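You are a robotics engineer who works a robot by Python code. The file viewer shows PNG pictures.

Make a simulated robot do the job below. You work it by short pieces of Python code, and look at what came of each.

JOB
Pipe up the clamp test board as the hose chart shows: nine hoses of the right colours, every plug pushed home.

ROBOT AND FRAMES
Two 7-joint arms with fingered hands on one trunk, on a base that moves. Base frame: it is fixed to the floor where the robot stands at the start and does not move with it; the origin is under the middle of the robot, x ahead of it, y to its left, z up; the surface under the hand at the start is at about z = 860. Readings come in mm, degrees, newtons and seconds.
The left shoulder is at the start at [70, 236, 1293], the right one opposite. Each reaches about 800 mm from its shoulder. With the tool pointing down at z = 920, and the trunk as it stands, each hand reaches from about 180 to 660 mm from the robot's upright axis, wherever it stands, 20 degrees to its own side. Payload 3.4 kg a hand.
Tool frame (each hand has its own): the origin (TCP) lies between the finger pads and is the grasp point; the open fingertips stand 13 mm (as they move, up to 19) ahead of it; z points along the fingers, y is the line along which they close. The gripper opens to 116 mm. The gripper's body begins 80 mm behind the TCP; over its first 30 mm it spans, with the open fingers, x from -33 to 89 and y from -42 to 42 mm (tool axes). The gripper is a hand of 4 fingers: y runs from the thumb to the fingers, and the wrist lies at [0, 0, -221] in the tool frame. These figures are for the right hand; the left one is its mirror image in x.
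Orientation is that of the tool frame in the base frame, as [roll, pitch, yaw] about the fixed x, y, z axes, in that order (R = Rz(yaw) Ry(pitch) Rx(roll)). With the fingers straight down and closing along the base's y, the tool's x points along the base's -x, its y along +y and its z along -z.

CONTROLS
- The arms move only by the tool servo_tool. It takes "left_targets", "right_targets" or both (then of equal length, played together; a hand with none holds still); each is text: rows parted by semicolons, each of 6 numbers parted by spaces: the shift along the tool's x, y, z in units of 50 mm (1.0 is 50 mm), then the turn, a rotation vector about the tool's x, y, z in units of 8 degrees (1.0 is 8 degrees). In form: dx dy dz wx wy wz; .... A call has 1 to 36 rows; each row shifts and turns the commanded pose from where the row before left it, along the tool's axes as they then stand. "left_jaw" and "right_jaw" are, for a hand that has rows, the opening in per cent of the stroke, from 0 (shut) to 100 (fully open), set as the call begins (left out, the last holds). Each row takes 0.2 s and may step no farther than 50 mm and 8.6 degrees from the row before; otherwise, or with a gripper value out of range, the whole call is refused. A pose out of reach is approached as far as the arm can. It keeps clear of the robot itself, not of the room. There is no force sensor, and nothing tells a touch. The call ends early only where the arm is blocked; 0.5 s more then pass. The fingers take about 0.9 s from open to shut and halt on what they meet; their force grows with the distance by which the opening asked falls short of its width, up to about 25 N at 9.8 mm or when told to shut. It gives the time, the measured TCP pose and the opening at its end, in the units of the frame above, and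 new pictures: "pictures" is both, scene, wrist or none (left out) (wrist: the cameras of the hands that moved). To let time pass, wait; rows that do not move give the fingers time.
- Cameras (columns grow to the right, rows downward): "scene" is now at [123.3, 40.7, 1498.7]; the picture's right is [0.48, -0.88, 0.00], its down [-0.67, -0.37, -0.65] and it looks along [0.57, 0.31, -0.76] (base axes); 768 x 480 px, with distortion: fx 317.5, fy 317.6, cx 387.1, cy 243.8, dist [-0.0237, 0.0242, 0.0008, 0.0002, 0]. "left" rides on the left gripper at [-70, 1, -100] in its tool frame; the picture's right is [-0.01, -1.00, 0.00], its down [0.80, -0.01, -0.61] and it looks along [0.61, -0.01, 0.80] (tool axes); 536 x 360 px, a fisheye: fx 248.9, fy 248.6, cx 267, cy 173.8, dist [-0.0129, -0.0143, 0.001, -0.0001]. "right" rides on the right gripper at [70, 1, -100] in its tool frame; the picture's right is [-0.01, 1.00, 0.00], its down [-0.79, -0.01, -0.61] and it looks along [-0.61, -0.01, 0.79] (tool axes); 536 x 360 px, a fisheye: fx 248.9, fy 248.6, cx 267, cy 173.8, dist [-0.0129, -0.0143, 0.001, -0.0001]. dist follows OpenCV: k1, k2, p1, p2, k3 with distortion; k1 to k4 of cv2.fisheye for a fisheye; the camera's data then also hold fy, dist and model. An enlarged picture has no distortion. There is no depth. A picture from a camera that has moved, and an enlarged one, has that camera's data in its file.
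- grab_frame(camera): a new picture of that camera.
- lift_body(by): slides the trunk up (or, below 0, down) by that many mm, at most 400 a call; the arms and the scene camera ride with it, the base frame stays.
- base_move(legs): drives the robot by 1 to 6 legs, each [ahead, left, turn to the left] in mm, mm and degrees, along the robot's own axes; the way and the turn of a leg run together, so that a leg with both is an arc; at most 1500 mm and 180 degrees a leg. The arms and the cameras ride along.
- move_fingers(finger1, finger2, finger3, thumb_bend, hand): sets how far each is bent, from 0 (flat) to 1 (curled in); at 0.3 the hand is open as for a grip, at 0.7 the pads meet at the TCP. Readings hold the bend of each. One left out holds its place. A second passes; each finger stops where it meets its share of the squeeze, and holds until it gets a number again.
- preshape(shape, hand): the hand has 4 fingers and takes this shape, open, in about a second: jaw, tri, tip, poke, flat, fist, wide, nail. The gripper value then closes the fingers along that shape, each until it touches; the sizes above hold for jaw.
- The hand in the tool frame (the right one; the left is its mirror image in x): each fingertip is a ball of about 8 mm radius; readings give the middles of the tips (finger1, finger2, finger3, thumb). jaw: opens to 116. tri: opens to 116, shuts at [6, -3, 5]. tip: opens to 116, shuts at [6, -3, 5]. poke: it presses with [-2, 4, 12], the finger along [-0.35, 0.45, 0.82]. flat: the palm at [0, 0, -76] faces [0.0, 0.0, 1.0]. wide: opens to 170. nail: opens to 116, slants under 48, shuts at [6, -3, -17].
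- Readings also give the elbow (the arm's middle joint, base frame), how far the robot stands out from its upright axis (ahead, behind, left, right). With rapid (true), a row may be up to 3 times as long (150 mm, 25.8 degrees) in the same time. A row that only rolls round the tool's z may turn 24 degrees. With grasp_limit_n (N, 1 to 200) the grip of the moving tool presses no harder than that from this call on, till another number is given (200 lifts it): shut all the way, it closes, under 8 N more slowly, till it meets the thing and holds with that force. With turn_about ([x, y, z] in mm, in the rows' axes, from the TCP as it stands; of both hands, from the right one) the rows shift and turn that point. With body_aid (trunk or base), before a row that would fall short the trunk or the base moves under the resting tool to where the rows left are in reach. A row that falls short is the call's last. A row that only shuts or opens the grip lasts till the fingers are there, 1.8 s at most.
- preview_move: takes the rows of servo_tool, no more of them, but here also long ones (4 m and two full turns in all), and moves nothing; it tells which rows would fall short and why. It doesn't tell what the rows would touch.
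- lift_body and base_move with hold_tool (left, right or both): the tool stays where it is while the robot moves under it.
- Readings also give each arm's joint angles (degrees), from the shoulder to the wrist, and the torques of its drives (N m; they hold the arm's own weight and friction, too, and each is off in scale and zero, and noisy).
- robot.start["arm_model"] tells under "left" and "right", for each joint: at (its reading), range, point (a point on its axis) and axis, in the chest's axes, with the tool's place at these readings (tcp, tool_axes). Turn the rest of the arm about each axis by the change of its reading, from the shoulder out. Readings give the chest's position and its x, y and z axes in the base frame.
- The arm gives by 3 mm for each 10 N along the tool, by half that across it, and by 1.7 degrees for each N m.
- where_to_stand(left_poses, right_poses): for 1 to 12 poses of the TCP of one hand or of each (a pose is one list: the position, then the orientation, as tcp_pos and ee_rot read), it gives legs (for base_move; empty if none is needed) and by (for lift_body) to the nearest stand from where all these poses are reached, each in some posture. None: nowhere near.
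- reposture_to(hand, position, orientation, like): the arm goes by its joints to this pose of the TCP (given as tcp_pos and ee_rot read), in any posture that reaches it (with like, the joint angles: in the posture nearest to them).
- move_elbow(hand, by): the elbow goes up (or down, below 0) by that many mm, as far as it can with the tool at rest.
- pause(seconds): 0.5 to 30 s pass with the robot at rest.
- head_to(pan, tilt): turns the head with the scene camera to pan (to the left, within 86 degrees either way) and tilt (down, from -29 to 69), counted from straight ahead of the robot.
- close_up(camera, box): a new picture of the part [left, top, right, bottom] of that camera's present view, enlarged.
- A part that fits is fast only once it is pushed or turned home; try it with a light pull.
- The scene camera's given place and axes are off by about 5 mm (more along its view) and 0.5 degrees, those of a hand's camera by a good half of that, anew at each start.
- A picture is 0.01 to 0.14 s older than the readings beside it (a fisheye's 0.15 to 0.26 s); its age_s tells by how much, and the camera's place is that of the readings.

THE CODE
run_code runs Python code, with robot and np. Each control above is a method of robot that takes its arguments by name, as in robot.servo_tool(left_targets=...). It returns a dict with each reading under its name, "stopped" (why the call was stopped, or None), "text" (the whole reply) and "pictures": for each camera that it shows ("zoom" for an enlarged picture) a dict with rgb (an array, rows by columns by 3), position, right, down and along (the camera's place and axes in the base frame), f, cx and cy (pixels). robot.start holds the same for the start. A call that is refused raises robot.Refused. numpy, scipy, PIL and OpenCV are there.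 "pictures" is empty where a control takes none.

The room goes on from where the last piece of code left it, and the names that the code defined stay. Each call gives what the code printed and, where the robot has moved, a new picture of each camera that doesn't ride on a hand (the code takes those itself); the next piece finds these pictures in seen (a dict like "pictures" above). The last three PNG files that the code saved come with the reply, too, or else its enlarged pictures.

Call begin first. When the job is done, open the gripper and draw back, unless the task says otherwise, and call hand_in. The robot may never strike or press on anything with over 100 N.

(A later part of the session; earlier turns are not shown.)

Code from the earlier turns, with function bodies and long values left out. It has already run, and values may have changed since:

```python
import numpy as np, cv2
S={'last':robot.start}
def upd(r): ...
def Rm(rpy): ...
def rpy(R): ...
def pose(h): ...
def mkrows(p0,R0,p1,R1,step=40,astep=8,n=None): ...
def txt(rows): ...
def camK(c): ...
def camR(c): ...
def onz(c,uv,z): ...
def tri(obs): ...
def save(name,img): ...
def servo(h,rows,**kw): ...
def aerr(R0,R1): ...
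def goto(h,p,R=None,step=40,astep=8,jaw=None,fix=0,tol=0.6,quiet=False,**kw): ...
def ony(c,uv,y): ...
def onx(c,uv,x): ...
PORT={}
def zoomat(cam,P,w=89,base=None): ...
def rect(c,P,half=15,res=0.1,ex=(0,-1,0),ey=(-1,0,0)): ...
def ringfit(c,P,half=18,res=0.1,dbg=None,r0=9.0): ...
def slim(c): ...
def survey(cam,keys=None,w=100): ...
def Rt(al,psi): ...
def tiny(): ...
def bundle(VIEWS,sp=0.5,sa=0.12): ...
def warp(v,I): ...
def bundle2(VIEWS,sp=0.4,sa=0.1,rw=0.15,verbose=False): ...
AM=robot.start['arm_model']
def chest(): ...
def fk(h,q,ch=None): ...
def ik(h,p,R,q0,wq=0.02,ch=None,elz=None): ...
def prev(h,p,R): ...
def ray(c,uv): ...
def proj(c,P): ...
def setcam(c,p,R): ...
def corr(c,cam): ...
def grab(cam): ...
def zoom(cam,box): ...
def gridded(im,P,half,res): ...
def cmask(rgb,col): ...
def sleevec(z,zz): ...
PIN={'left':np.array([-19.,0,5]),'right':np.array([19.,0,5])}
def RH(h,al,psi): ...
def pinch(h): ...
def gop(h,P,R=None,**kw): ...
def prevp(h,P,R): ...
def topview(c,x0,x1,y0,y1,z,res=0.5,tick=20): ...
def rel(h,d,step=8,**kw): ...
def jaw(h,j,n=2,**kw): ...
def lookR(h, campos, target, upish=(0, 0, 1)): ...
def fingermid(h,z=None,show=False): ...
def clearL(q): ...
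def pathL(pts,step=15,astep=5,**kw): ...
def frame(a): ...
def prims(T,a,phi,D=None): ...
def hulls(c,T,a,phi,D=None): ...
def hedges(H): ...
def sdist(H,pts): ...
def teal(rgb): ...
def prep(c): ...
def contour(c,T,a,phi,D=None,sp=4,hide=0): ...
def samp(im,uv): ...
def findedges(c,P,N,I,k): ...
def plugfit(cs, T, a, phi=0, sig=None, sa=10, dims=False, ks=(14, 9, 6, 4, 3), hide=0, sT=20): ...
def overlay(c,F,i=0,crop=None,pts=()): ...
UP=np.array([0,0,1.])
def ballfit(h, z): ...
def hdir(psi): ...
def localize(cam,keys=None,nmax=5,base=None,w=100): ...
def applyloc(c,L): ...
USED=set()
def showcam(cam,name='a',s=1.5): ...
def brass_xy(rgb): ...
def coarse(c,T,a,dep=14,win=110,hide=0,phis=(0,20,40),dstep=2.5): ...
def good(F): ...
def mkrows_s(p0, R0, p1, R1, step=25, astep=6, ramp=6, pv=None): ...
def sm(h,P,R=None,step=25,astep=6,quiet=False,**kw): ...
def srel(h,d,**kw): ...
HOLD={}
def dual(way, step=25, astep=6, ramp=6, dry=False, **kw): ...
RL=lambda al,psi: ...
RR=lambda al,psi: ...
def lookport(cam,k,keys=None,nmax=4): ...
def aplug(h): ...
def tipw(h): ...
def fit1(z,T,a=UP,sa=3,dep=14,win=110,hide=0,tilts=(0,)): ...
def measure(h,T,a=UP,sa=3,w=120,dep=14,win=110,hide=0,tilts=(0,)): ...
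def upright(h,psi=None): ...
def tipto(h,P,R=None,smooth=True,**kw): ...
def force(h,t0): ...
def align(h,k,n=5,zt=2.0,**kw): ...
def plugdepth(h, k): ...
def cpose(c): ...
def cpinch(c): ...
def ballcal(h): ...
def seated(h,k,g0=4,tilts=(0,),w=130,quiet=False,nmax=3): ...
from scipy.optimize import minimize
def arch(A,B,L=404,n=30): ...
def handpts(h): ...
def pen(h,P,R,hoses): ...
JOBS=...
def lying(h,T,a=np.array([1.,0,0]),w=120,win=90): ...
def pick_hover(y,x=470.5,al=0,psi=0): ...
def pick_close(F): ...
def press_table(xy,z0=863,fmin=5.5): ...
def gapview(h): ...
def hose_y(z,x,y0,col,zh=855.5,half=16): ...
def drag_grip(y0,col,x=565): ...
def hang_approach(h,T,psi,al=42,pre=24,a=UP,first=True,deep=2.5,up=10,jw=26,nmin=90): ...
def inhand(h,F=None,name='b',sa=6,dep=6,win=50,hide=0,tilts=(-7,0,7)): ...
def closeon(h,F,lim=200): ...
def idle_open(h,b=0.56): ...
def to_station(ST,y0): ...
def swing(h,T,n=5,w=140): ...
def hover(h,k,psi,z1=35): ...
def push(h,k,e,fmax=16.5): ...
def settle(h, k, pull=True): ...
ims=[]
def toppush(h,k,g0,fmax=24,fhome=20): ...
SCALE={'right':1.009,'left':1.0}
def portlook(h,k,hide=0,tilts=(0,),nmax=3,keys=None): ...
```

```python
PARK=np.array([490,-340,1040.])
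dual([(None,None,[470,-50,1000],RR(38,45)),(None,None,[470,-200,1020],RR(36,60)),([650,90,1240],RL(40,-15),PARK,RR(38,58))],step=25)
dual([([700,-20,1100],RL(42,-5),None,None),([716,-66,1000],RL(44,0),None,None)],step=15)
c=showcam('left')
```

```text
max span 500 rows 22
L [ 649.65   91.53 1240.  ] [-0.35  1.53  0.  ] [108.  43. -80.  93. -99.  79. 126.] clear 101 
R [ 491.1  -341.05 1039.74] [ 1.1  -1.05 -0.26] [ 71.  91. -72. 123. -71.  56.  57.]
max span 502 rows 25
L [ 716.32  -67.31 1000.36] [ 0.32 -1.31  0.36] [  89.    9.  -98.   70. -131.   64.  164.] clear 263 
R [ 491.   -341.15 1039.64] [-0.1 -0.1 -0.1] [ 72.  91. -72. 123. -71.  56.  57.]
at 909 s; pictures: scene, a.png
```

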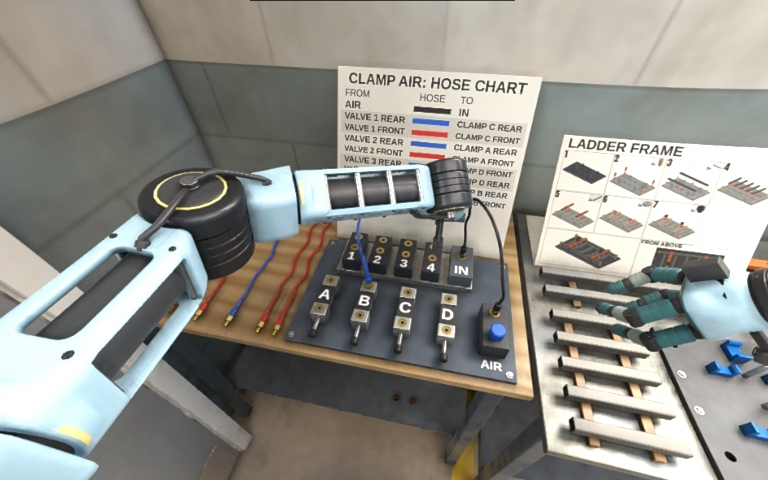

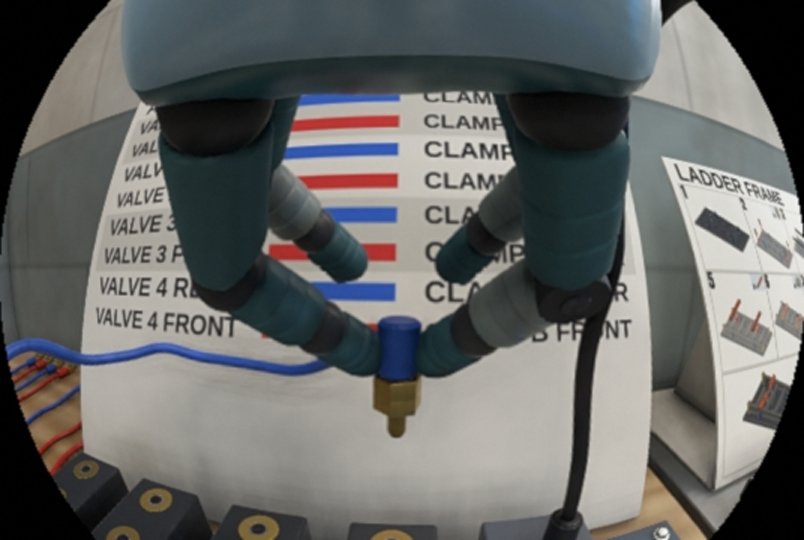

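```python
c=grab('right');z=zoom('right',[180,70,360,250]);save('a',z['rgb'][::-1,::-1]);z=zoom('scene',[310,170,470,300]);save('b',z['rgb'])
```

```text
at 909 s; pictures: a.png, b.png
```

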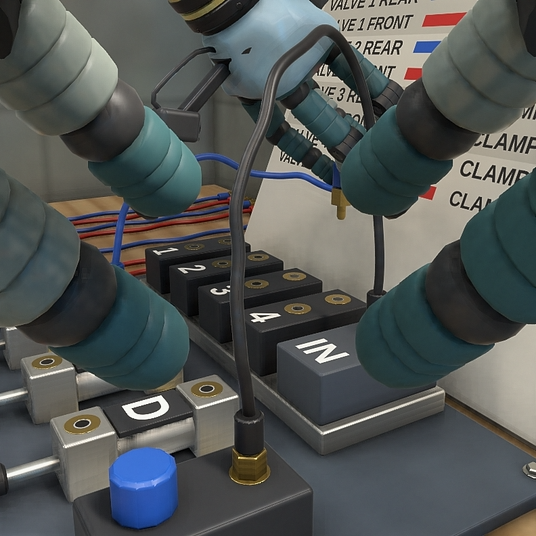

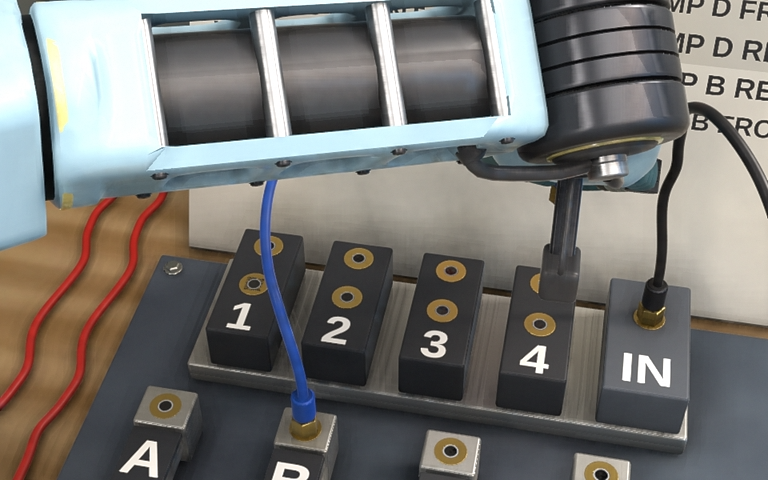

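```python
def arch2(A,B,L=404,n=30):
    # A stiff end (upright), B hinged end; A,B are the plugs' tops
    ch=np.linalg.norm((B-A)[:2]);ds=L/n
    def xy(th): return np.r_[0,np.cumsum(np.cos(th))*ds],np.r_[0,np.cumsum(np.sin(th))*ds]
    def en(th): t=np.r_[np.pi/2,th];return (np.diff(t)**2).sum()
    s=minimize(en,np.linspace(1.5,-1.5,n),constraints=dict(type='eq',fun=lambda th:np.array([xy(th)[0][-1]-ch,xy(th)[1][-1]-(B-A)[2]])/100),method='SLSQP')
    x,y=xy(s.x);u=np.r_[(B-A)[:2]/ch,0];return A+x[:,None]*u+y[:,None]*UP,np.degrees(s.x[-1])
ps=list(range(-120,46,15));print('          ',' '.join('%4d'%p for p in ps))
for v,c_,col in JOBS:
    P,end=arch2(PORT[c_]+[0,0,30],PORT[v]+[0,0,30])
    print('%-4s %4.0f '%(v,end),' '.join('%4.0f'%pen('left',PORT[v]+[0,0,16],RL(42,p),[P[:-1]]) for p in ps),'top',P[:,2].max().round())
for ch in [150,200,250,300]: print(ch,[round(arch2(np.zeros(3),np.array([ch,0,dz]))[1]) for dz in [-100,0,80,160]])
```

```text
-120 -105  -90  -75  -60  -45  -30  -15    0   15   30   45
V4R   -89   -17  -10   -3    4   16   33    9   -0   -7  -14  -18  -19 top 1090.0
V4F   -80   -12   -9   -4   -1    5   29   23    0   -0   -4   -7   -9 top 1083.0
V3F  -102   -11  -12  -14  -14  -15  -15  -14  -12   -9   -7   12   39 top 1095.0
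V3R   -73   -18  -17  -16  -11   -7   -3   -0    6    8   22   34   10 top 1078.0
V2R   -97   -16  -12   -8   -3    2   27   27    0   -4   -9  -13  -17 top 1093.0
V2F   -86   -19  -17  -13   -5    3   14   33   11   -0   -8  -12  -14 top 1088.0
V1R   -86   -20  -20  -20  -20  -20  -19  -17  -13   -6    2   12   34 top 1087.0
V1F   -76   -20  -19  -19  -17  -12   -9   -6   -2    3    4   27   29 top 1081.0
150 [-110, -102, -80, -50]
200 [-92, -85, -67, -41]
250 [-74, -67, -52, -29]
300 [-54, -49, -35, -13]
at 909 s; pictures: none, as the robot has not moved
```

```python
dual([([690,-10,1130],RL(42,-15),None,None),([600,90,1280],RL(42,-50),None,None),([550,150,1280],RL(42,-75),None,None)],step=15)
r=upd(robot.base_move(legs=[[60,0,0]]));print(r['stopped'],r['robot x, y, heading'],pinch('left'))
dual([([605,240,1180],RL(42,-90),None,None),([605,265,1040],RL(42,-92),None,None)],step=12)
c=showcam('left')
```

```text
max span 550 rows 34
L [ 550.08  150.96 1278.24] [ 0.08  0.96 -1.76] [104.  59. -67.  87. -56.  91.  56.] clear 48 
R [ 491.9  -340.45 1040.54] [0.9 0.7 0.9] [ 72.  91. -72. 123. -70.  56.  57.]
None [114.1, -69.7, -0.1] [ 605.88  150.08 1279.95]
max span 607 rows 29
L [ 606.66  264.09 1036.55] [ 1.66 -0.91 -3.45] [ 75.  70. -72.  78. -54.  88.   6.] clear 20 
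R [ 552.5  -339.75 1040.94] [ 2.88  0.01 -0.9 ] [ 72.  91. -72. 123. -70.  56.  57.]
at 925 s; pictures: scene, a.png
```

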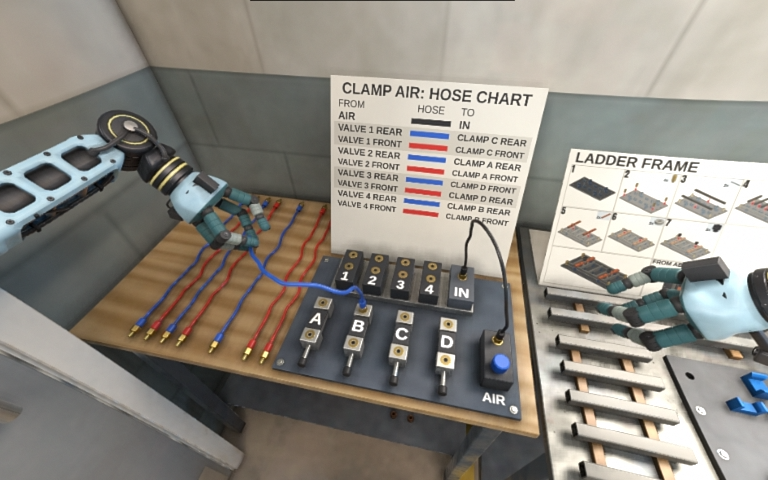

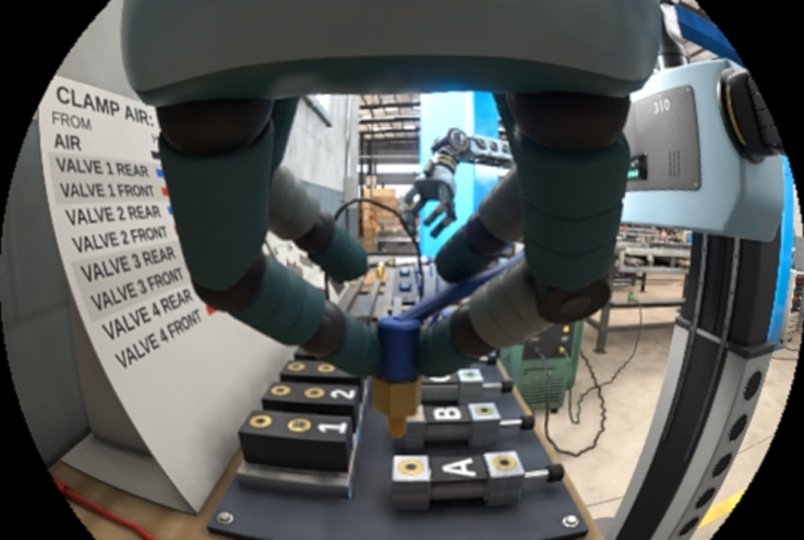

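```python
r=jaw('right',100,5)
sm('right',[520,-330,1120],RR(35,85));upd(robot.pause(seconds=0.5))
zr=zoom('right',[180,60,360,240]);save('a',zr['rgb'][::-1,::-1]);zs=zoom('scene',[210,200,410,325]);save('b',zs['rgb'])
```

```text
right pinch [ 518.9  -328.48 1119.12] err [-1.1   1.52 -0.88] q [ 79.  84. -63. 115. -57.  82.  39.]
at 930 s; pictures: scene, a.png, b.png
```

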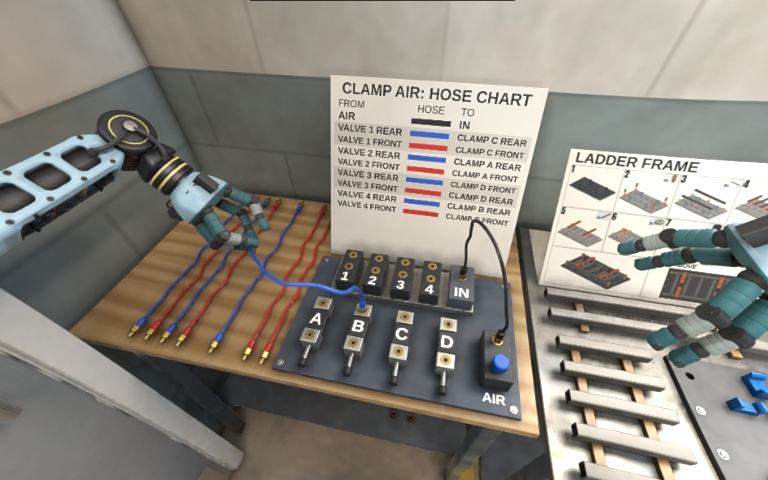

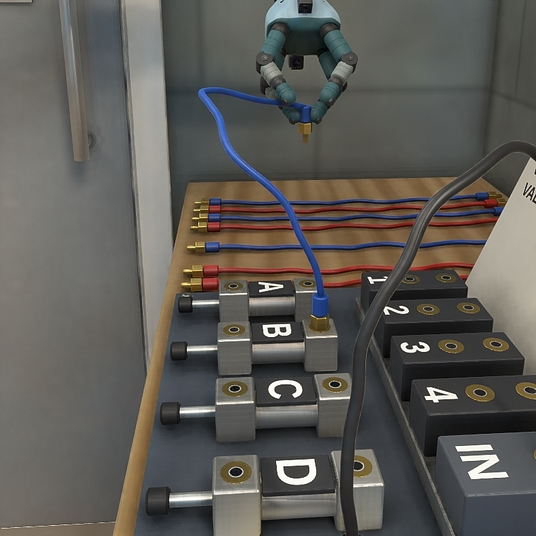

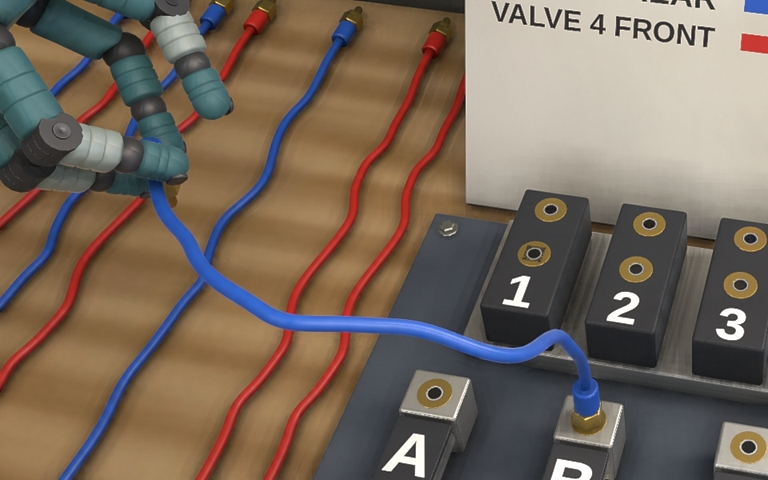

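```python
showcam('scene','s');showcam('left','l');showcam('right','r')
```

```text
at 930 s; pictures: s.png, l.png, r.png
```

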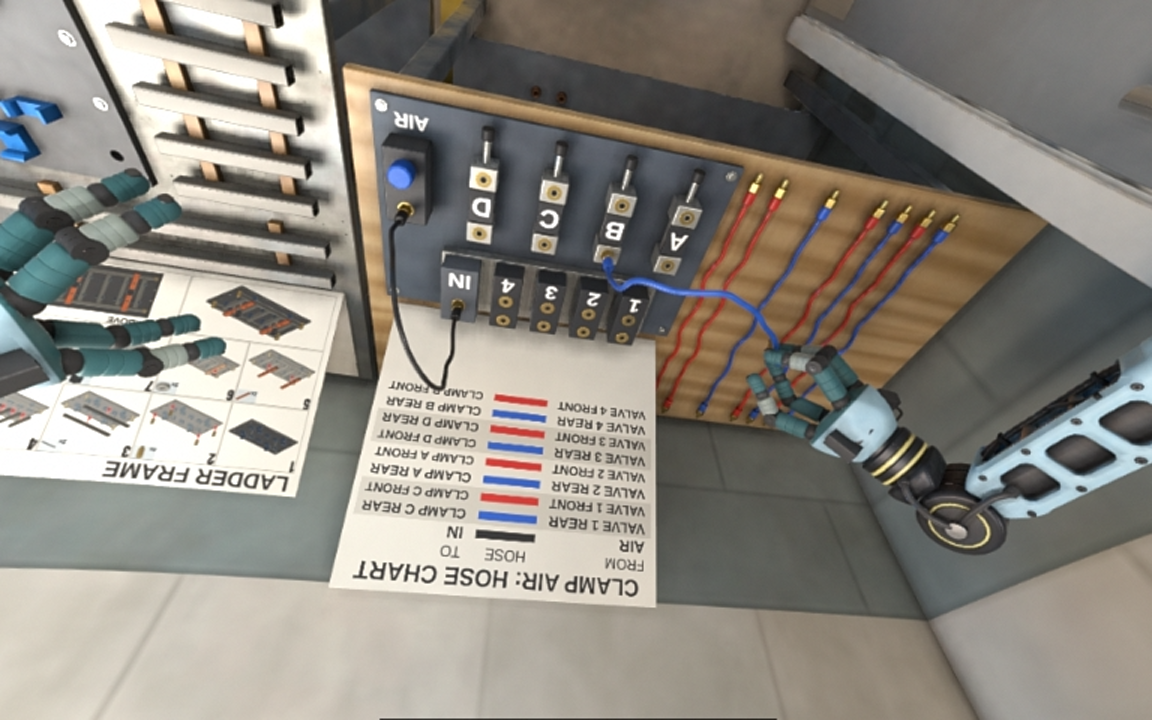

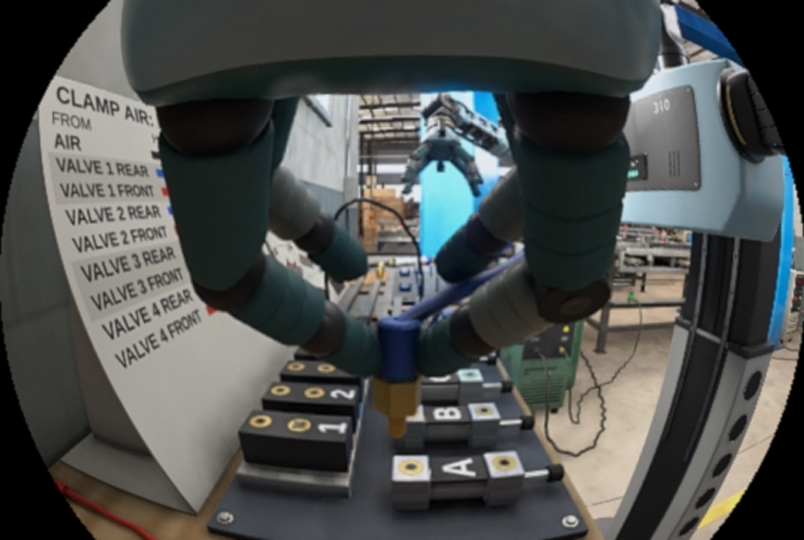

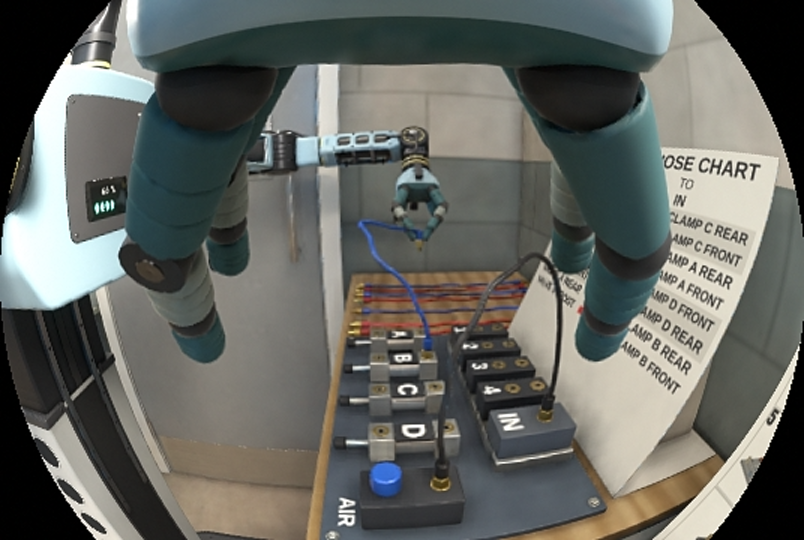

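```python
def views(hs=('right',),name='v'):
    ims=[cv2.resize(grab(h)['rgb'][::-1,::-1],None,fx=1.4,fy=1.4,interpolation=cv2.INTER_CUBIC) for h in hs]
    save(name,np.hstack(ims))
sm('left',[690,170,1030],RL(42,-90),step=15)
c1=grab('right')
sm('left',[722,60,1020],RL(42,-90),step=15)
upd(robot.pause(seconds=0.5))
views(('right','left'))
save('a',cv2.resize(c1['rgb'][::-1,::-1],None,fx=1.4,fy=1.4))
```

```text
left pinch [ 690.57  171.42 1032.35] err [0.57 1.42 2.35] q [ 79.  49. -75.  64. -59.  83.  12.] clear 92
left pinch [ 722.37   58.32 1018.85] err [ 0.37 -1.68 -1.15] q [ 80.  33. -76.  58. -62.  76.  19.] clear 167
at 937 s; pictures: scene, v.png, a.png
```

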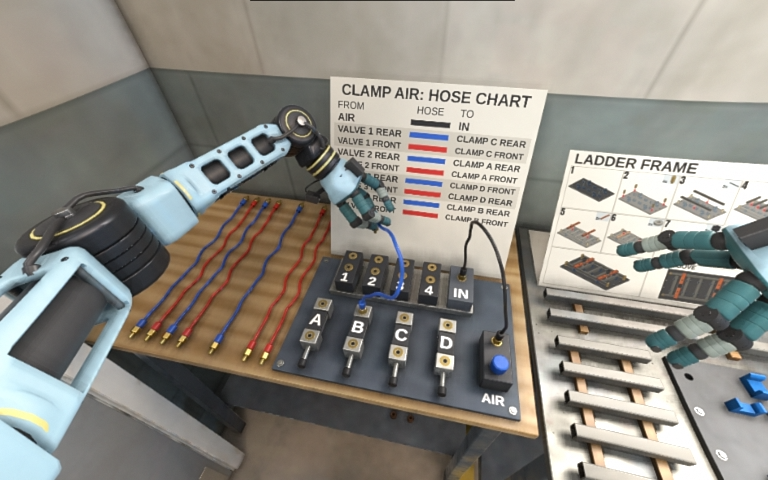

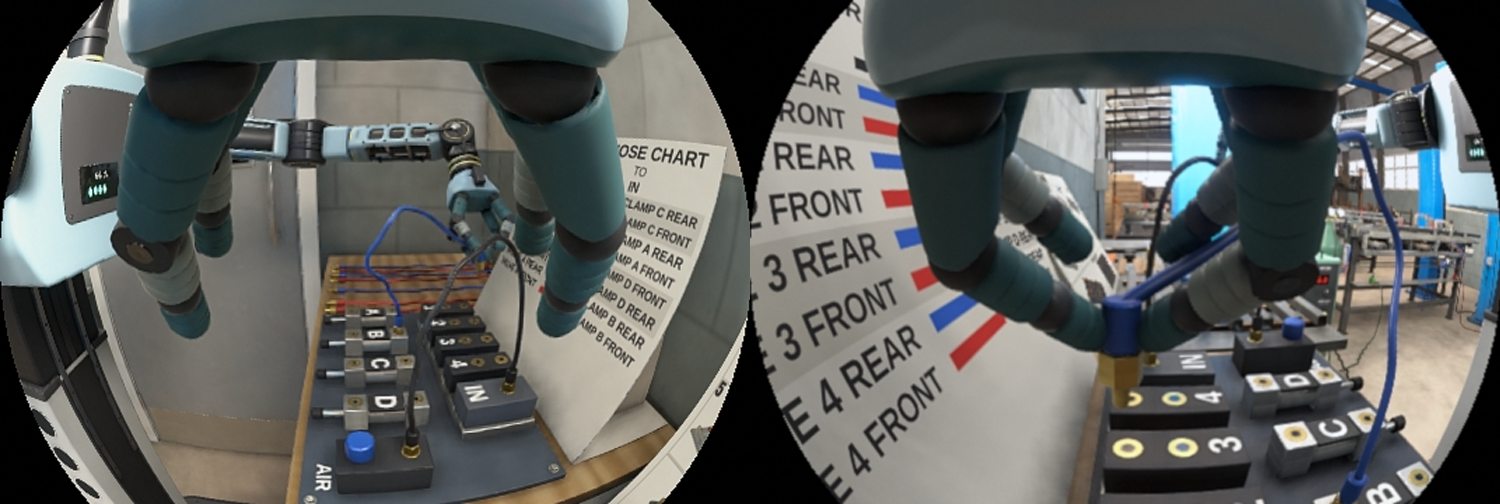

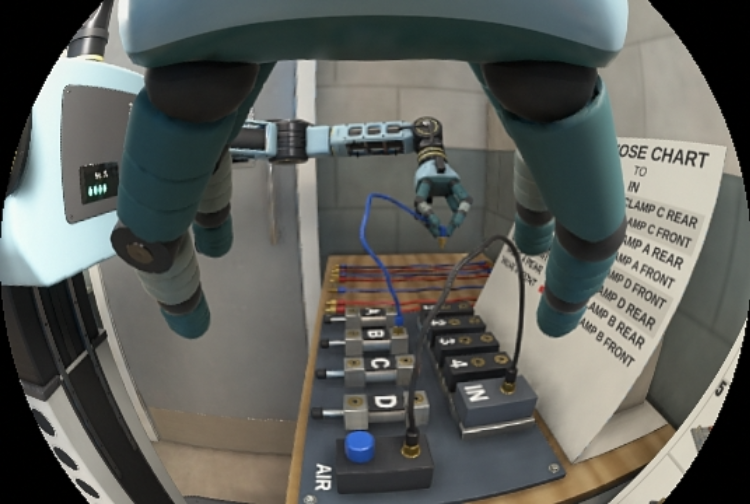

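```python
sm('left',[720,-20,1000],RL(42,-85),step=15)
ok,e,F=hover('left','V4R',-80);print(ok,e)
views(('right','left'))
```

```text
left pinch [717.87 -18.86 999.7 ] err [-2.13  1.14 -0.3 ] q [ 78.  28. -79.  63. -67.  65.  32.] clear 194
left pinch [719.39 -70.33 975.54] err [ 1.68 -0.55  0.37] q [ 76.  22. -80.  62. -70.  57.  38.] clear 218
left in hand: angle 43.5 side 0.3 s 27.9 out -2.3 lat 0.4 cost 0.28 151
left pinch [718.24 -69.31 949.57] err [0.66 0.55 2.59] q [ 74.  22. -84.  62. -69.  53.  37.] clear 218
tip-port [-0.81 -1.61  8.77] axis [0.   0.01 1.  ] cost 0.30 134 ['V4R', 'DR'] res 0.00
tip-port [-0.8  -0.54  0.56] axis [0.01 0.   1.  ] cost 0.20 132 ['V4R', 'DR'] res 0.00
tip-port [0.1  0.85 1.86] axis [ 0.01 -0.02  1.  ] cost 0.19 135 ['V4R', 'DR'] res 0.00
tip-port [-0.38 -0.96  2.9 ] axis [0.01 0.   1.  ] cost 0.24 133 ['V4R', 'DR'] res 0.00
tip-port [-0.42  0.43  1.34] axis [ 0.01 -0.01  1.  ] cost 0.19 135 ['V4R', 'DR'] res 0.01
True [-0.42  0.43  1.34]
at 951 s; pictures: scene, a.png, v.png
```

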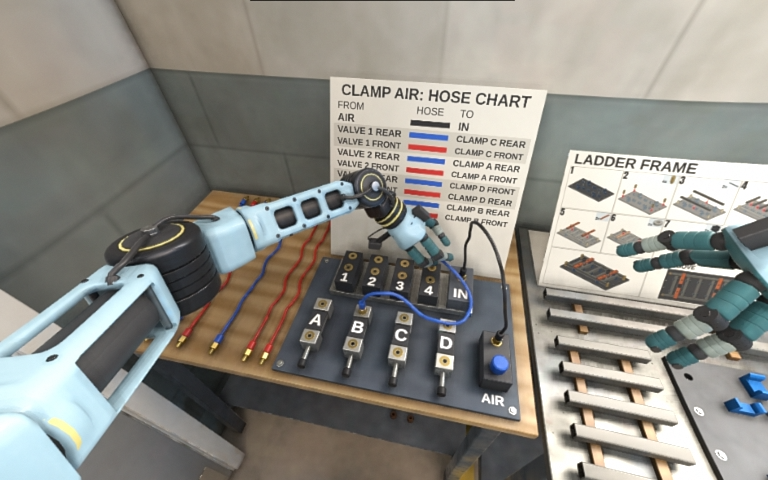

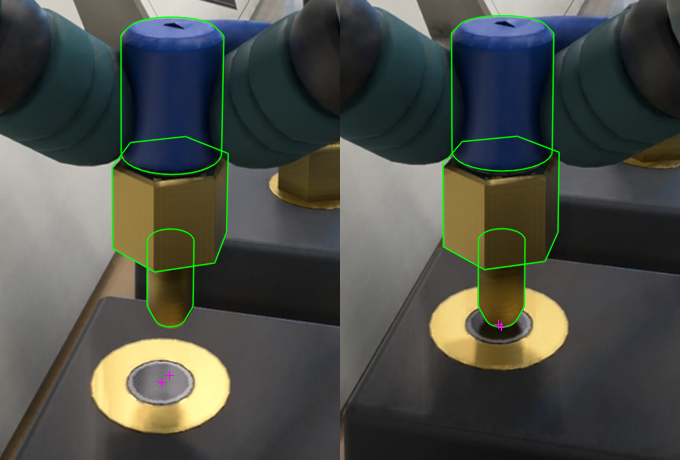

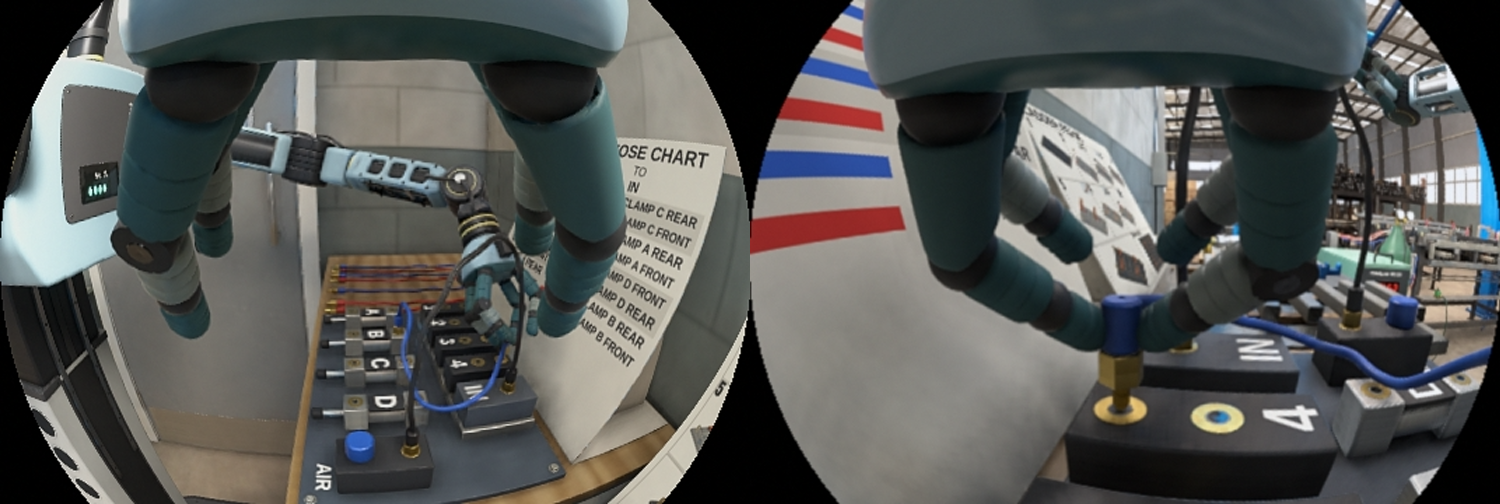

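```python
home,f,g=push('left','V4R',e);print(home,f,g)
```

```text
down 6.3 gap 8.3 s 27.8 foot [-0.12  0.91] axis [ 0.01 -0.  ] pinch [ 1.2  -1.36] force [-1.12  0.32  4.84] cost 0.20 101
down 4.5 gap 5.9 s 27.8 foot [0.05 0.48] axis [ 0.02 -0.03] pinch [ 1.61 -2.18] force [-1.53  0.53  8.18] cost 0.18 102
down 3.0 gap 5.3 s 27.1 foot [-0.04  0.63] axis [ 0.01 -0.03] pinch [ 1.41 -2.07] force [-0.93  0.2  10.11] cost 0.18 104
down 2.5 gap 4.4 s 26.9 foot [-0.08  0.66] axis [ 0.01 -0.03] pinch [ 1.15 -2.02] force [-1.91  1.25 13.62] cost 0.18 104
down 2.0 gap 0.8 s 27.3 foot [-0.12  0.88] axis [ 0.01 -0.02] pinch [ 1.45 -1.84] force [-1.3   0.64  9.89] cost 0.31 105
True [-1.3   0.64  9.89] 0.7904858102227763
at 957 s; pictures: scene, a.png
```

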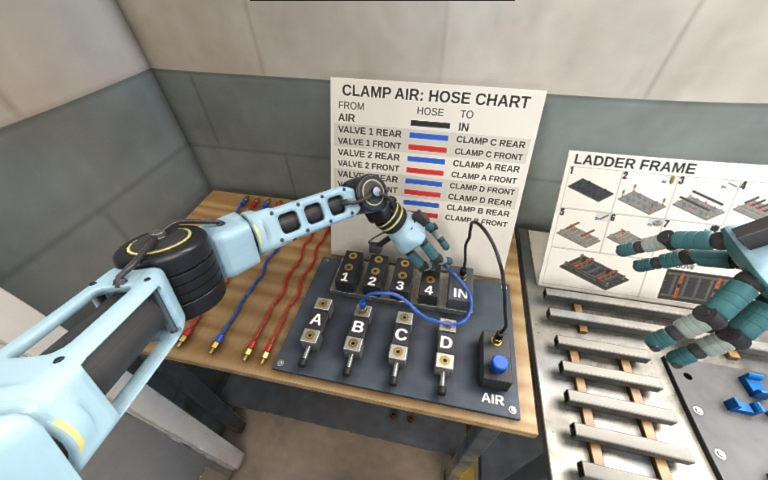

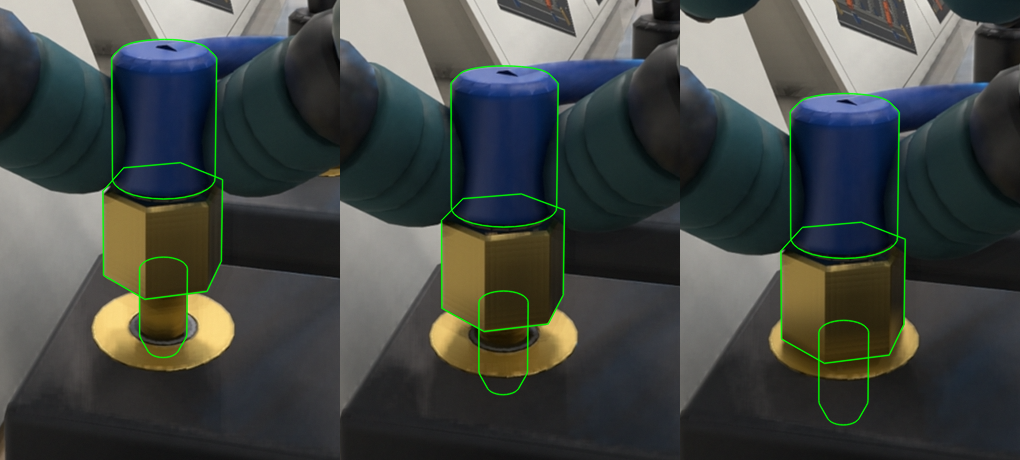

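```python
rel('left',[0,0,-1.5],step=2);upd(robot.pause(seconds=0.5))
ok=settle('left','V4R');print(ok)
if ok:
    jaw('left',24,5);USED.add('V4R');upd(robot.pause(seconds=0.5));z,F=seated('left','V4R',0,nmax=2)
    srel('left',-75*hdir(-80)+[0,0,35],step=12);upd(robot.pause(seconds=0.5))
    views(('right','left'))
```

```text
pressed 13.2
V4R gap 0.6 foot [-0.17  1.08  1.18] axis [0.02 0.   1.  ] cost 0.36 102 ['V4R', 'DR'] pinch [ 1.63 -1.42 17.48]
pull -3.4
True
V4R gap 0.5 foot [1.17 2.82 1.96] axis [ 0.02 -0.01  1.  ] cost 0.22 151 ['DR'] pinch [ 3.07  0.02 18.69]
left pinch [705.95   6.32 964.2 ] err [ 0.12 -0.76 -0.4 ] q [ 74.  35. -81.  72. -67.  56.  34.] clear 154
at 967 s; pictures: scene, b.png, v.png
```

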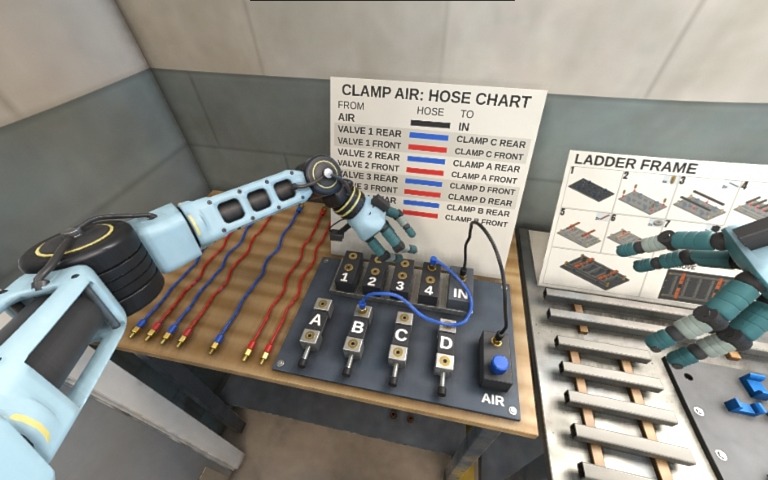

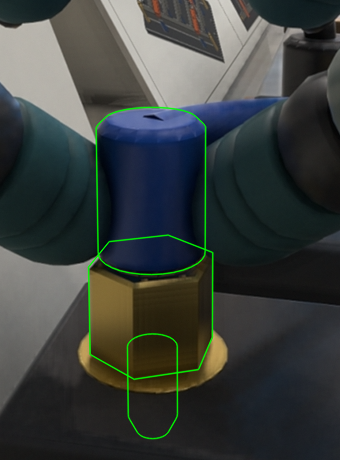

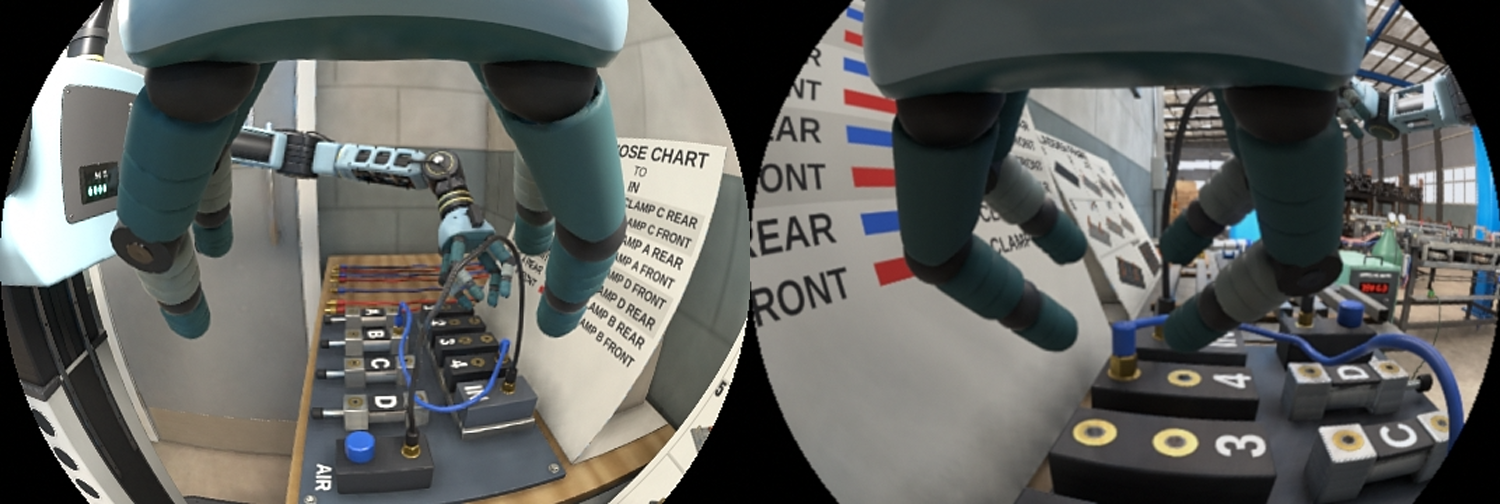

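```python
from scipy import ndimage as ndi
def hull(cams,col,box=((470,790),(-220,230),(862,1140)),res=3,dil=1,minv=None):
    g=np.stack(np.meshgrid(*[np.arange(a,b,res) for a,b in box],indexing='ij'),-1).reshape(-1,3).astype(float)
    for c in cams:
        m=ndi.binary_dilation(cmask(c['rgb'],col),iterations=dil);uv=np.round(proj(c,g)).astype(int);H,W=m.shape
        ok=(uv[:,0]>=0)&(uv[:,0]<W)&(uv[:,1]>=0)&(uv[:,1]<H)&((g-c['position'])@np.array(c['along'])>0)
        k=np.zeros(len(g),bool);k[ok]=m[uv[ok,1],uv[ok,0]];g=g[k]
    return g
def plan_view(sets,name='p'):
    s=2.2;W=int(480*s);H=int(340*s);im=np.full((H,W,3),40,np.uint8)
    px=lambda P:(int((240-P[1])*s),int((800-P[0])*s))
    for g in sets:
        for P in g[np.argsort(g[:,2])]:
            c=cv2.applyColorMap(np.uint8([[np.clip((P[2]-880)/200*255,0,255)]]),cv2.COLORMAP_JET)[0,0][::-1]
            cv2.circle(im,px(P),3,tuple(int(v) for v in c),-1)
    for k,P in PORT.items():
        cv2.circle(im,px(P),int(8*s),(255,255,255) if k not in USED else (120,120,120),1);cv2.putText(im,k,(px(P)[0]+18,px(P)[1]),0,0.45,(255,255,255),1)
    save(name,im)
cs=zoom('scene',[290,210,530,360]);cr=grab('right');cl=grab('left')
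g=hull([cs,cr],'blue');print(len(g))
g3=hull([cs,cr,cl],'blue');print(len(g3))
plan_view([g]);save('s',cs['rgb'])
for y in range(-150,70,15):
    k=g[(abs(g[:,1]-y)<3)&(g[:,0]<640)&(g[:,0]>540)]
    if len(k): print(y,k.mean(0).round(),np.ptp(k,axis=0))
```

```text
4483
1080
-150 [ 619. -150.  910.] [39.  3. 21.]
-135 [ 574. -135.  967.] [ 45.   3. 132.]
-120 [ 589. -120.  903.] [33.  3. 57.]
-105 [ 596. -104.  889.] [39.  3. 63.]
-90 [591. -89. 898.] [45.  3. 75.]
-75 [582. -74. 918.] [21.  3. 45.]
-60 [580. -60. 929.] [15.  3. 36.]
-45 [582. -44. 943.] [21.  3. 45.]
-30 [586. -29. 957.] [24.  3. 45.]
-15 [592. -14. 961.] [21.  3. 42.]
0 [596.   0. 961.] [21.  3. 36.]
15 [599.  15. 955.] [21.  3. 33.]
30 [602.  30. 948.] [21.  3. 36.]
45 [604.  46. 938.] [27.  3. 39.]
60 [603.  60. 908.] [36.  3. 57.]
at 967 s; pictures: p.png, s.png
```

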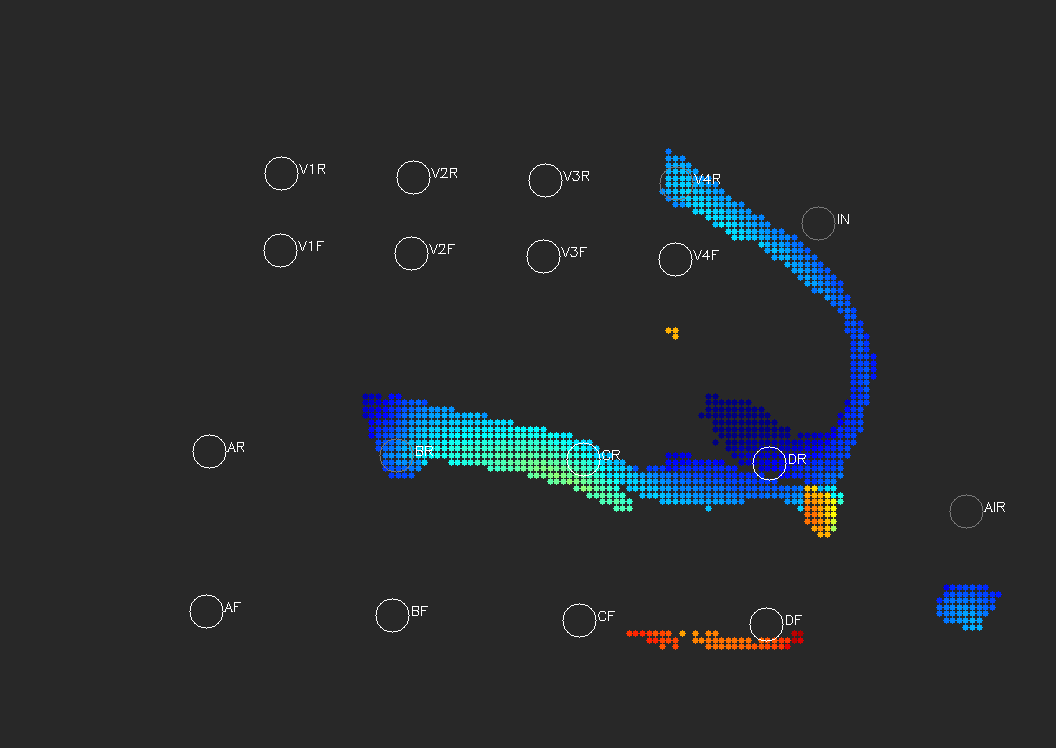

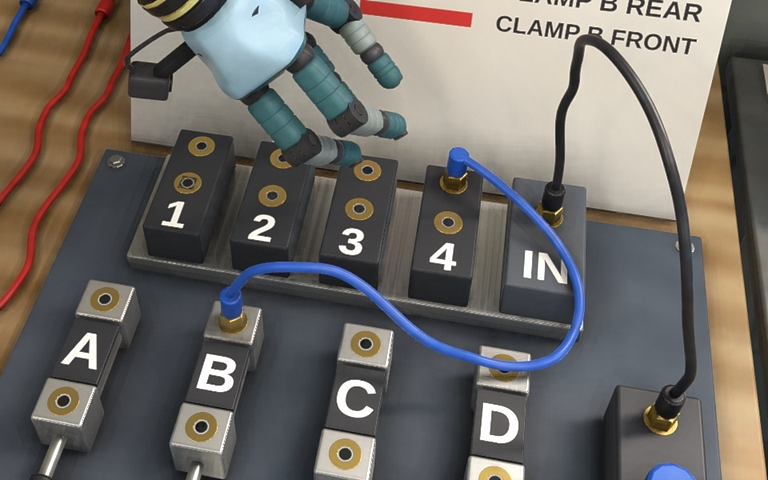

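```python
sm('left',[690,90,1060],RL(38,-70),step=20)
sm('left',[640,200,1060],RL(25,-20),step=20)
r=upd(robot.base_move(legs=[[-60,0,0]]));print({k:r[k] for k in r if 'base' in k or 'chest' in k})
print(pinch('left'),pinch('right'))
sm('left',[577,232,960],RL(20,0),step=20,left_jaw=15);upd(robot.pause(seconds=0.5))
showcam('left','l')
```

```text
left pinch [ 689.97   90.21 1060.45] err [-0.03  0.21  0.45] q [ 85.  50. -80.  86. -71.  65.  51.] clear 87
left pinch [ 639.72  200.21 1060.18] err [-0.28  0.21  0.18] q [ 94.  67. -88. 109. -97.  72. 114.] clear 25
{'chest position': [59.1, -70.5, 1236.1], 'chest axes': [[1.0, 0.0001, -0.0027], [-0.0001, 1.0, 0.0002], [0.0027, -0.0002, 1.0]]}
[ 580.52  200.21 1059.88] [ 460.5  -328.38 1120.12]
left pinch [576.03 231.48 960.89] err [-0.97 -0.52  0.89] q [  84.   65.  -93.  105. -108.   68.  134.] clear 40
at 978 s; pictures: scene, l.png
```

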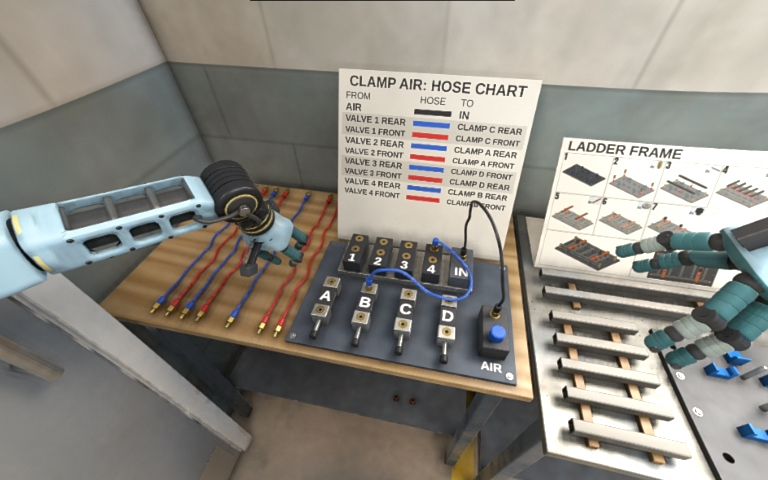

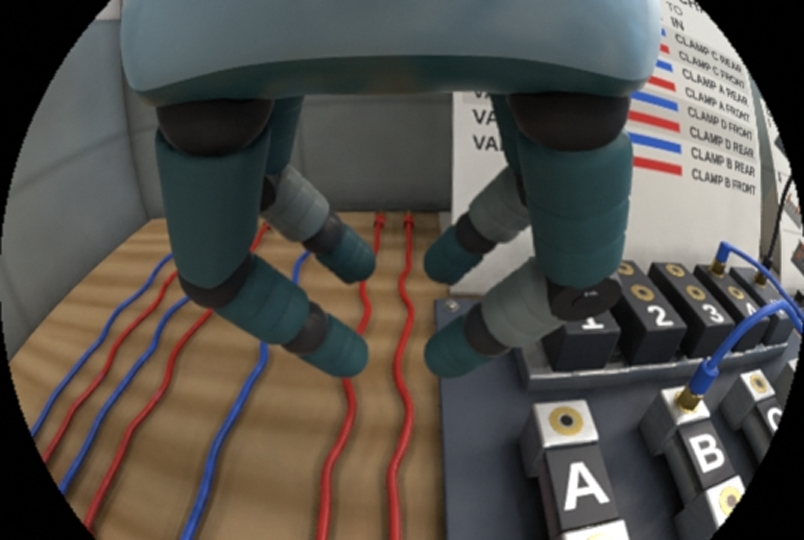

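```python
print(np.array(AM['left']['range']),S['last']['left_elbow'] if 'left_elbow' in S['last'] else [k for k in S['last']])
q=np.array(S['last']['left_joint angles'])
for P,R in [([565,232,860],RL(20,0)),([452,232,867],RL(20,0)),([385,232,900],RL(30,-8)),([396,227,832],RL(40,-25)),([404,227,875],RL(40,-25)),([470,232,1000],RL(35,-20)),([560,232,1160],RL(35,-20)),([570,232,1325],RL(35,-25)),([459,216,1322],RL(35,-30))]:
    q,e=ik('left',np.array(P)-R@PIN['left'],R,q);print(P,q.round(),'%.1f'%e,'%.0f'%clearL(q),fk('left',q)[2][3].round())
```

```text
[[ -66.  170.]
 [ -23.  147.]
 [-147.  147.]
 [   2.  144.]
 [-164.  164.]
 [-115.  115.]
 [-172.  172.]] [266.8, 401.8, 1220.6]
[565, 232, 860] [  74.   62.  -98.  100. -117.   55.  138.] 0.0 45 [ 272.  392. 1191.]
[452, 232, 867] [  71.   80. -101.  126. -130.   57.  149.] 0.0 62 [ 195.  428. 1207.]
[385, 232, 900] [  76.  102. -112.  143. -141.   45.  141.] 12.1 59 [  95.  437. 1234.]
[396, 227, 832] [  95.  100. -146.  131. -163.   20.  137.] 5.0 60 [  95.  436. 1211.]
[404, 227, 875] [  89.  106. -133.  137. -150.   25.  125.] 0.0 63 [  72.  433. 1218.]
[470, 232, 1000] [ 105.  100. -113.  138. -112.   53.  114.] 0.0 58 [ 109.  438. 1221.]
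[560, 232, 1160] [ 119.   78. -100.  114.  -87.   71.  108.] 0.0 58 [ 202.  425. 1274.]
[570, 232, 1325] [130.  61. -91.  87. -74.  90.  96.] 0.0 67 [ 246.  388. 1339.]
[459, 216, 1322] [137.  75. -86. 109. -66.  96. 104.] 0.0 71 [ 192.  420. 1310.]
at 978 s; pictures: none, as the robot has not moved
```

```python
cp,cR=chest()
def trypath(h,way,dx=0,dy=0,dz=0,q=None):
    ch=(cp+[dx,dy,dz],cR);q=np.array(S['last'][h+'_joint angles']) if q is None else q
    for P,R in way:
        q,e=ik(h,np.array(P)-R@PIN[h],R,q,ch=ch)
        cl=''
        if h=='left':
            global chest
            oc=chest;chest=lambda:ch
            try: cl='%.0f'%clearL(q)
            finally: chest=oc
        print('  ',np.round(P),q.round(),'%.1f'%e,cl,fk(h,q,ch)[2][3].round())
    return q
def lway(y): return [([565,y,860],RL(20,0)),([452,y,867],RL(20,0)),([385,y,900],RL(30,-8)),([372,y+5,842],RL(40,-25)),([396,y-5,832],RL(40,-25)),([404,y-5,875],RL(40,-25)),([470,y,1000],RL(35,-20)),([560,y,1160],RL(35,-20)),([570,y,1325],RL(35,-25)),([459,216,1322],RL(35,-30))]
for dx in (-40,-70):
    print(dx);trypath('left',lway(232),dx)
    trypath('right',[([440,-100,1060],RR(38,48)),(np.array([462,214,937])-62*hdir(48),RR(38,48)),([475,198,918],RR(40,48)),([520,61,913],RR(42,10)),([516,-108,913],RR(42,10)),([595,145,913],RR(42,10))],dx)
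```

```text
-40
   [565 232 860] [  74.   55.  -97.   89. -113.   55.  132.] 0.0 68 [ 257.  372. 1186.]
   [452 232 867] [  72.   74.  -99.  118. -125.   57.  146.] 0.0 77 [ 182.  419. 1201.]
   [385 232 900] [  69.   94. -102.  140. -142.   48.  146.] 0.0 58 [  90.  438. 1229.]
   [372 237 842] [  88.   98. -137.  130. -163.   20.  139.] 0.1 59 [  64.  437. 1217.]
   [396 227 832] [  98.   90. -146.  126. -163.   20.  145.] 4.0 59 [ 103.  437. 1216.]
   [404 227 875] [  97.   97. -136.  132. -145.   26.  127.] 0.0 59 [  74.  437. 1215.]
   [ 470  232 1000] [ 112.   91. -120.  130. -110.   51.  115.] 0.0 58 [ 110.  438. 1231.]
   [ 560  232 1160] [ 123.   70. -107.  105.  -85.   67.  105.] 0.0 77 [ 189.  412. 1294.]
   [ 570  232 1325] [132.  54. -98.  77. -71.  86.  91.] 0.0 100 [ 224.  368. 1357.]
   [ 459  216 1322] [139.  70. -94. 102. -67.  92.  99.] 0.0 85 [ 166.  411. 1327.]
   [ 440 -100 1060] [  70.   44.  -68.  131. -118.   74.  125.] 0.0  [ 291. -480. 1171.]
   [421. 168. 937.] [  63.  -11.  -87.   83. -145.   67.  139.] 0.0  [ 321. -229. 1117.]
   [475 198 918] [  63.  -19.  -87.   62. -143.   56.  130.] 0.0  [ 309. -193. 1124.]
   [520  61 913] [  59.   -4.  -85.   80. -162.   80.  166.] 0.0  [ 319. -260. 1098.]
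   [ 516 -108  913] [  57.   31.  -83.  112. -160.   77.  163.] 0.0  [ 296. -424. 1102.]
   [595 145 913] [  68.  -22.  -90.   44. -151.   56.  161.] 24.0  [ 311. -179. 1145.]
-70
   [565 232 860] [  74.   50.  -96.   79. -110.   54.  127.] 0.0 89 [ 246.  354. 1181.]
   [452 232 867] [  72.   69.  -98.  111. -122.   57.  142.] 0.0 86 [ 172.  410. 1196.]
   [385 232 900] [  70.   89. -100.  134. -137.   49.  144.] 0.0 59 [  84.  437. 1222.]
   [372 237 842] [  63.   92. -109.  126. -162.   19.  144.] 0.0 58 [  68.  438. 1220.]
   [396 227 832] [  63.   86. -108.  122. -161.   21.  146.] 0.0 62 [  94.  434. 1207.]
   [404 227 875] [  67.   90. -104.  127. -143.   24.  130.] 0.0 59 [  77.  437. 1220.]
   [ 470  232 1000] [  83.   85.  -90.  123. -108.   51.  114.] 0.0 62 [ 107.  434. 1230.]
   [ 560  232 1160] [ 99.  65. -80.  97. -91.  73. 102.] 0.0 82 [ 192.  401. 1263.]
   [ 570  232 1325] [116.  48. -75.  68. -85.  93.  89.] 0.0 104 [ 236.  348. 1332.]
   [ 459  216 1322] [118.  65. -71.  97. -75.  97.  99.] 0.0 96 [ 176.  400. 1310.]
   [ 440 -100 1060] [  71.   43.  -69.  124. -116.   72.  121.] 0.0  [ 266. -475. 1175.]
   [421. 168. 937.] [  65.  -11.  -87.   77. -142.   64.  135.] 0.0  [ 294. -227. 1125.]
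   [475 198 918] [  65.  -21.  -85.   53. -138.   51.  124.] 0.0  [ 277. -182. 1133.]
   [520  61 913] [  61.   -6.  -84.   73. -160.   75.  163.] 0.0  [ 293. -253. 1108.]
   [ 516 -108  913] [  59.   29.  -82.  105. -157.   73.  161.] 0.0  [ 274. -416. 1107.]
   [595 145 913] [  69.  -22.  -90.   39. -148.   50.  158.] 34.5  [ 282. -179. 1148.]
at 978 s; pictures: none, as the robot has not moved
```

```python
r=upd(robot.base_move(legs=[[-35,0,0]]));print(r['chest position'],pinch('left'))
y=drag_grip(232,'red');print(y)
```

```text
[21.2, -69.8, 1236.4] [540.45 231.85 962.76]
left pinch [578.94 230.4  888.49] err [ 1.94 -1.6  -1.51] q [  77.   56.  -95.   90. -111.   58.  131.] clear 63
hose y 230.75
  z 859.3 [-0.54  2.21  3.54]
  z 859.6 [0.69 2.6  5.6 ]
[[-18.9, 7.8, 5.7], [19.4, 3.8, 6.8], [18.7, -6.6, 5.4], [-17.9, -5.2, 6.4]]
[-19.0, 9.5, 6.4] [-18.5, -4.3, 6.1] [564.31 233.19 865.64]
229.625
at 992 s; pictures: scene, a.png
```

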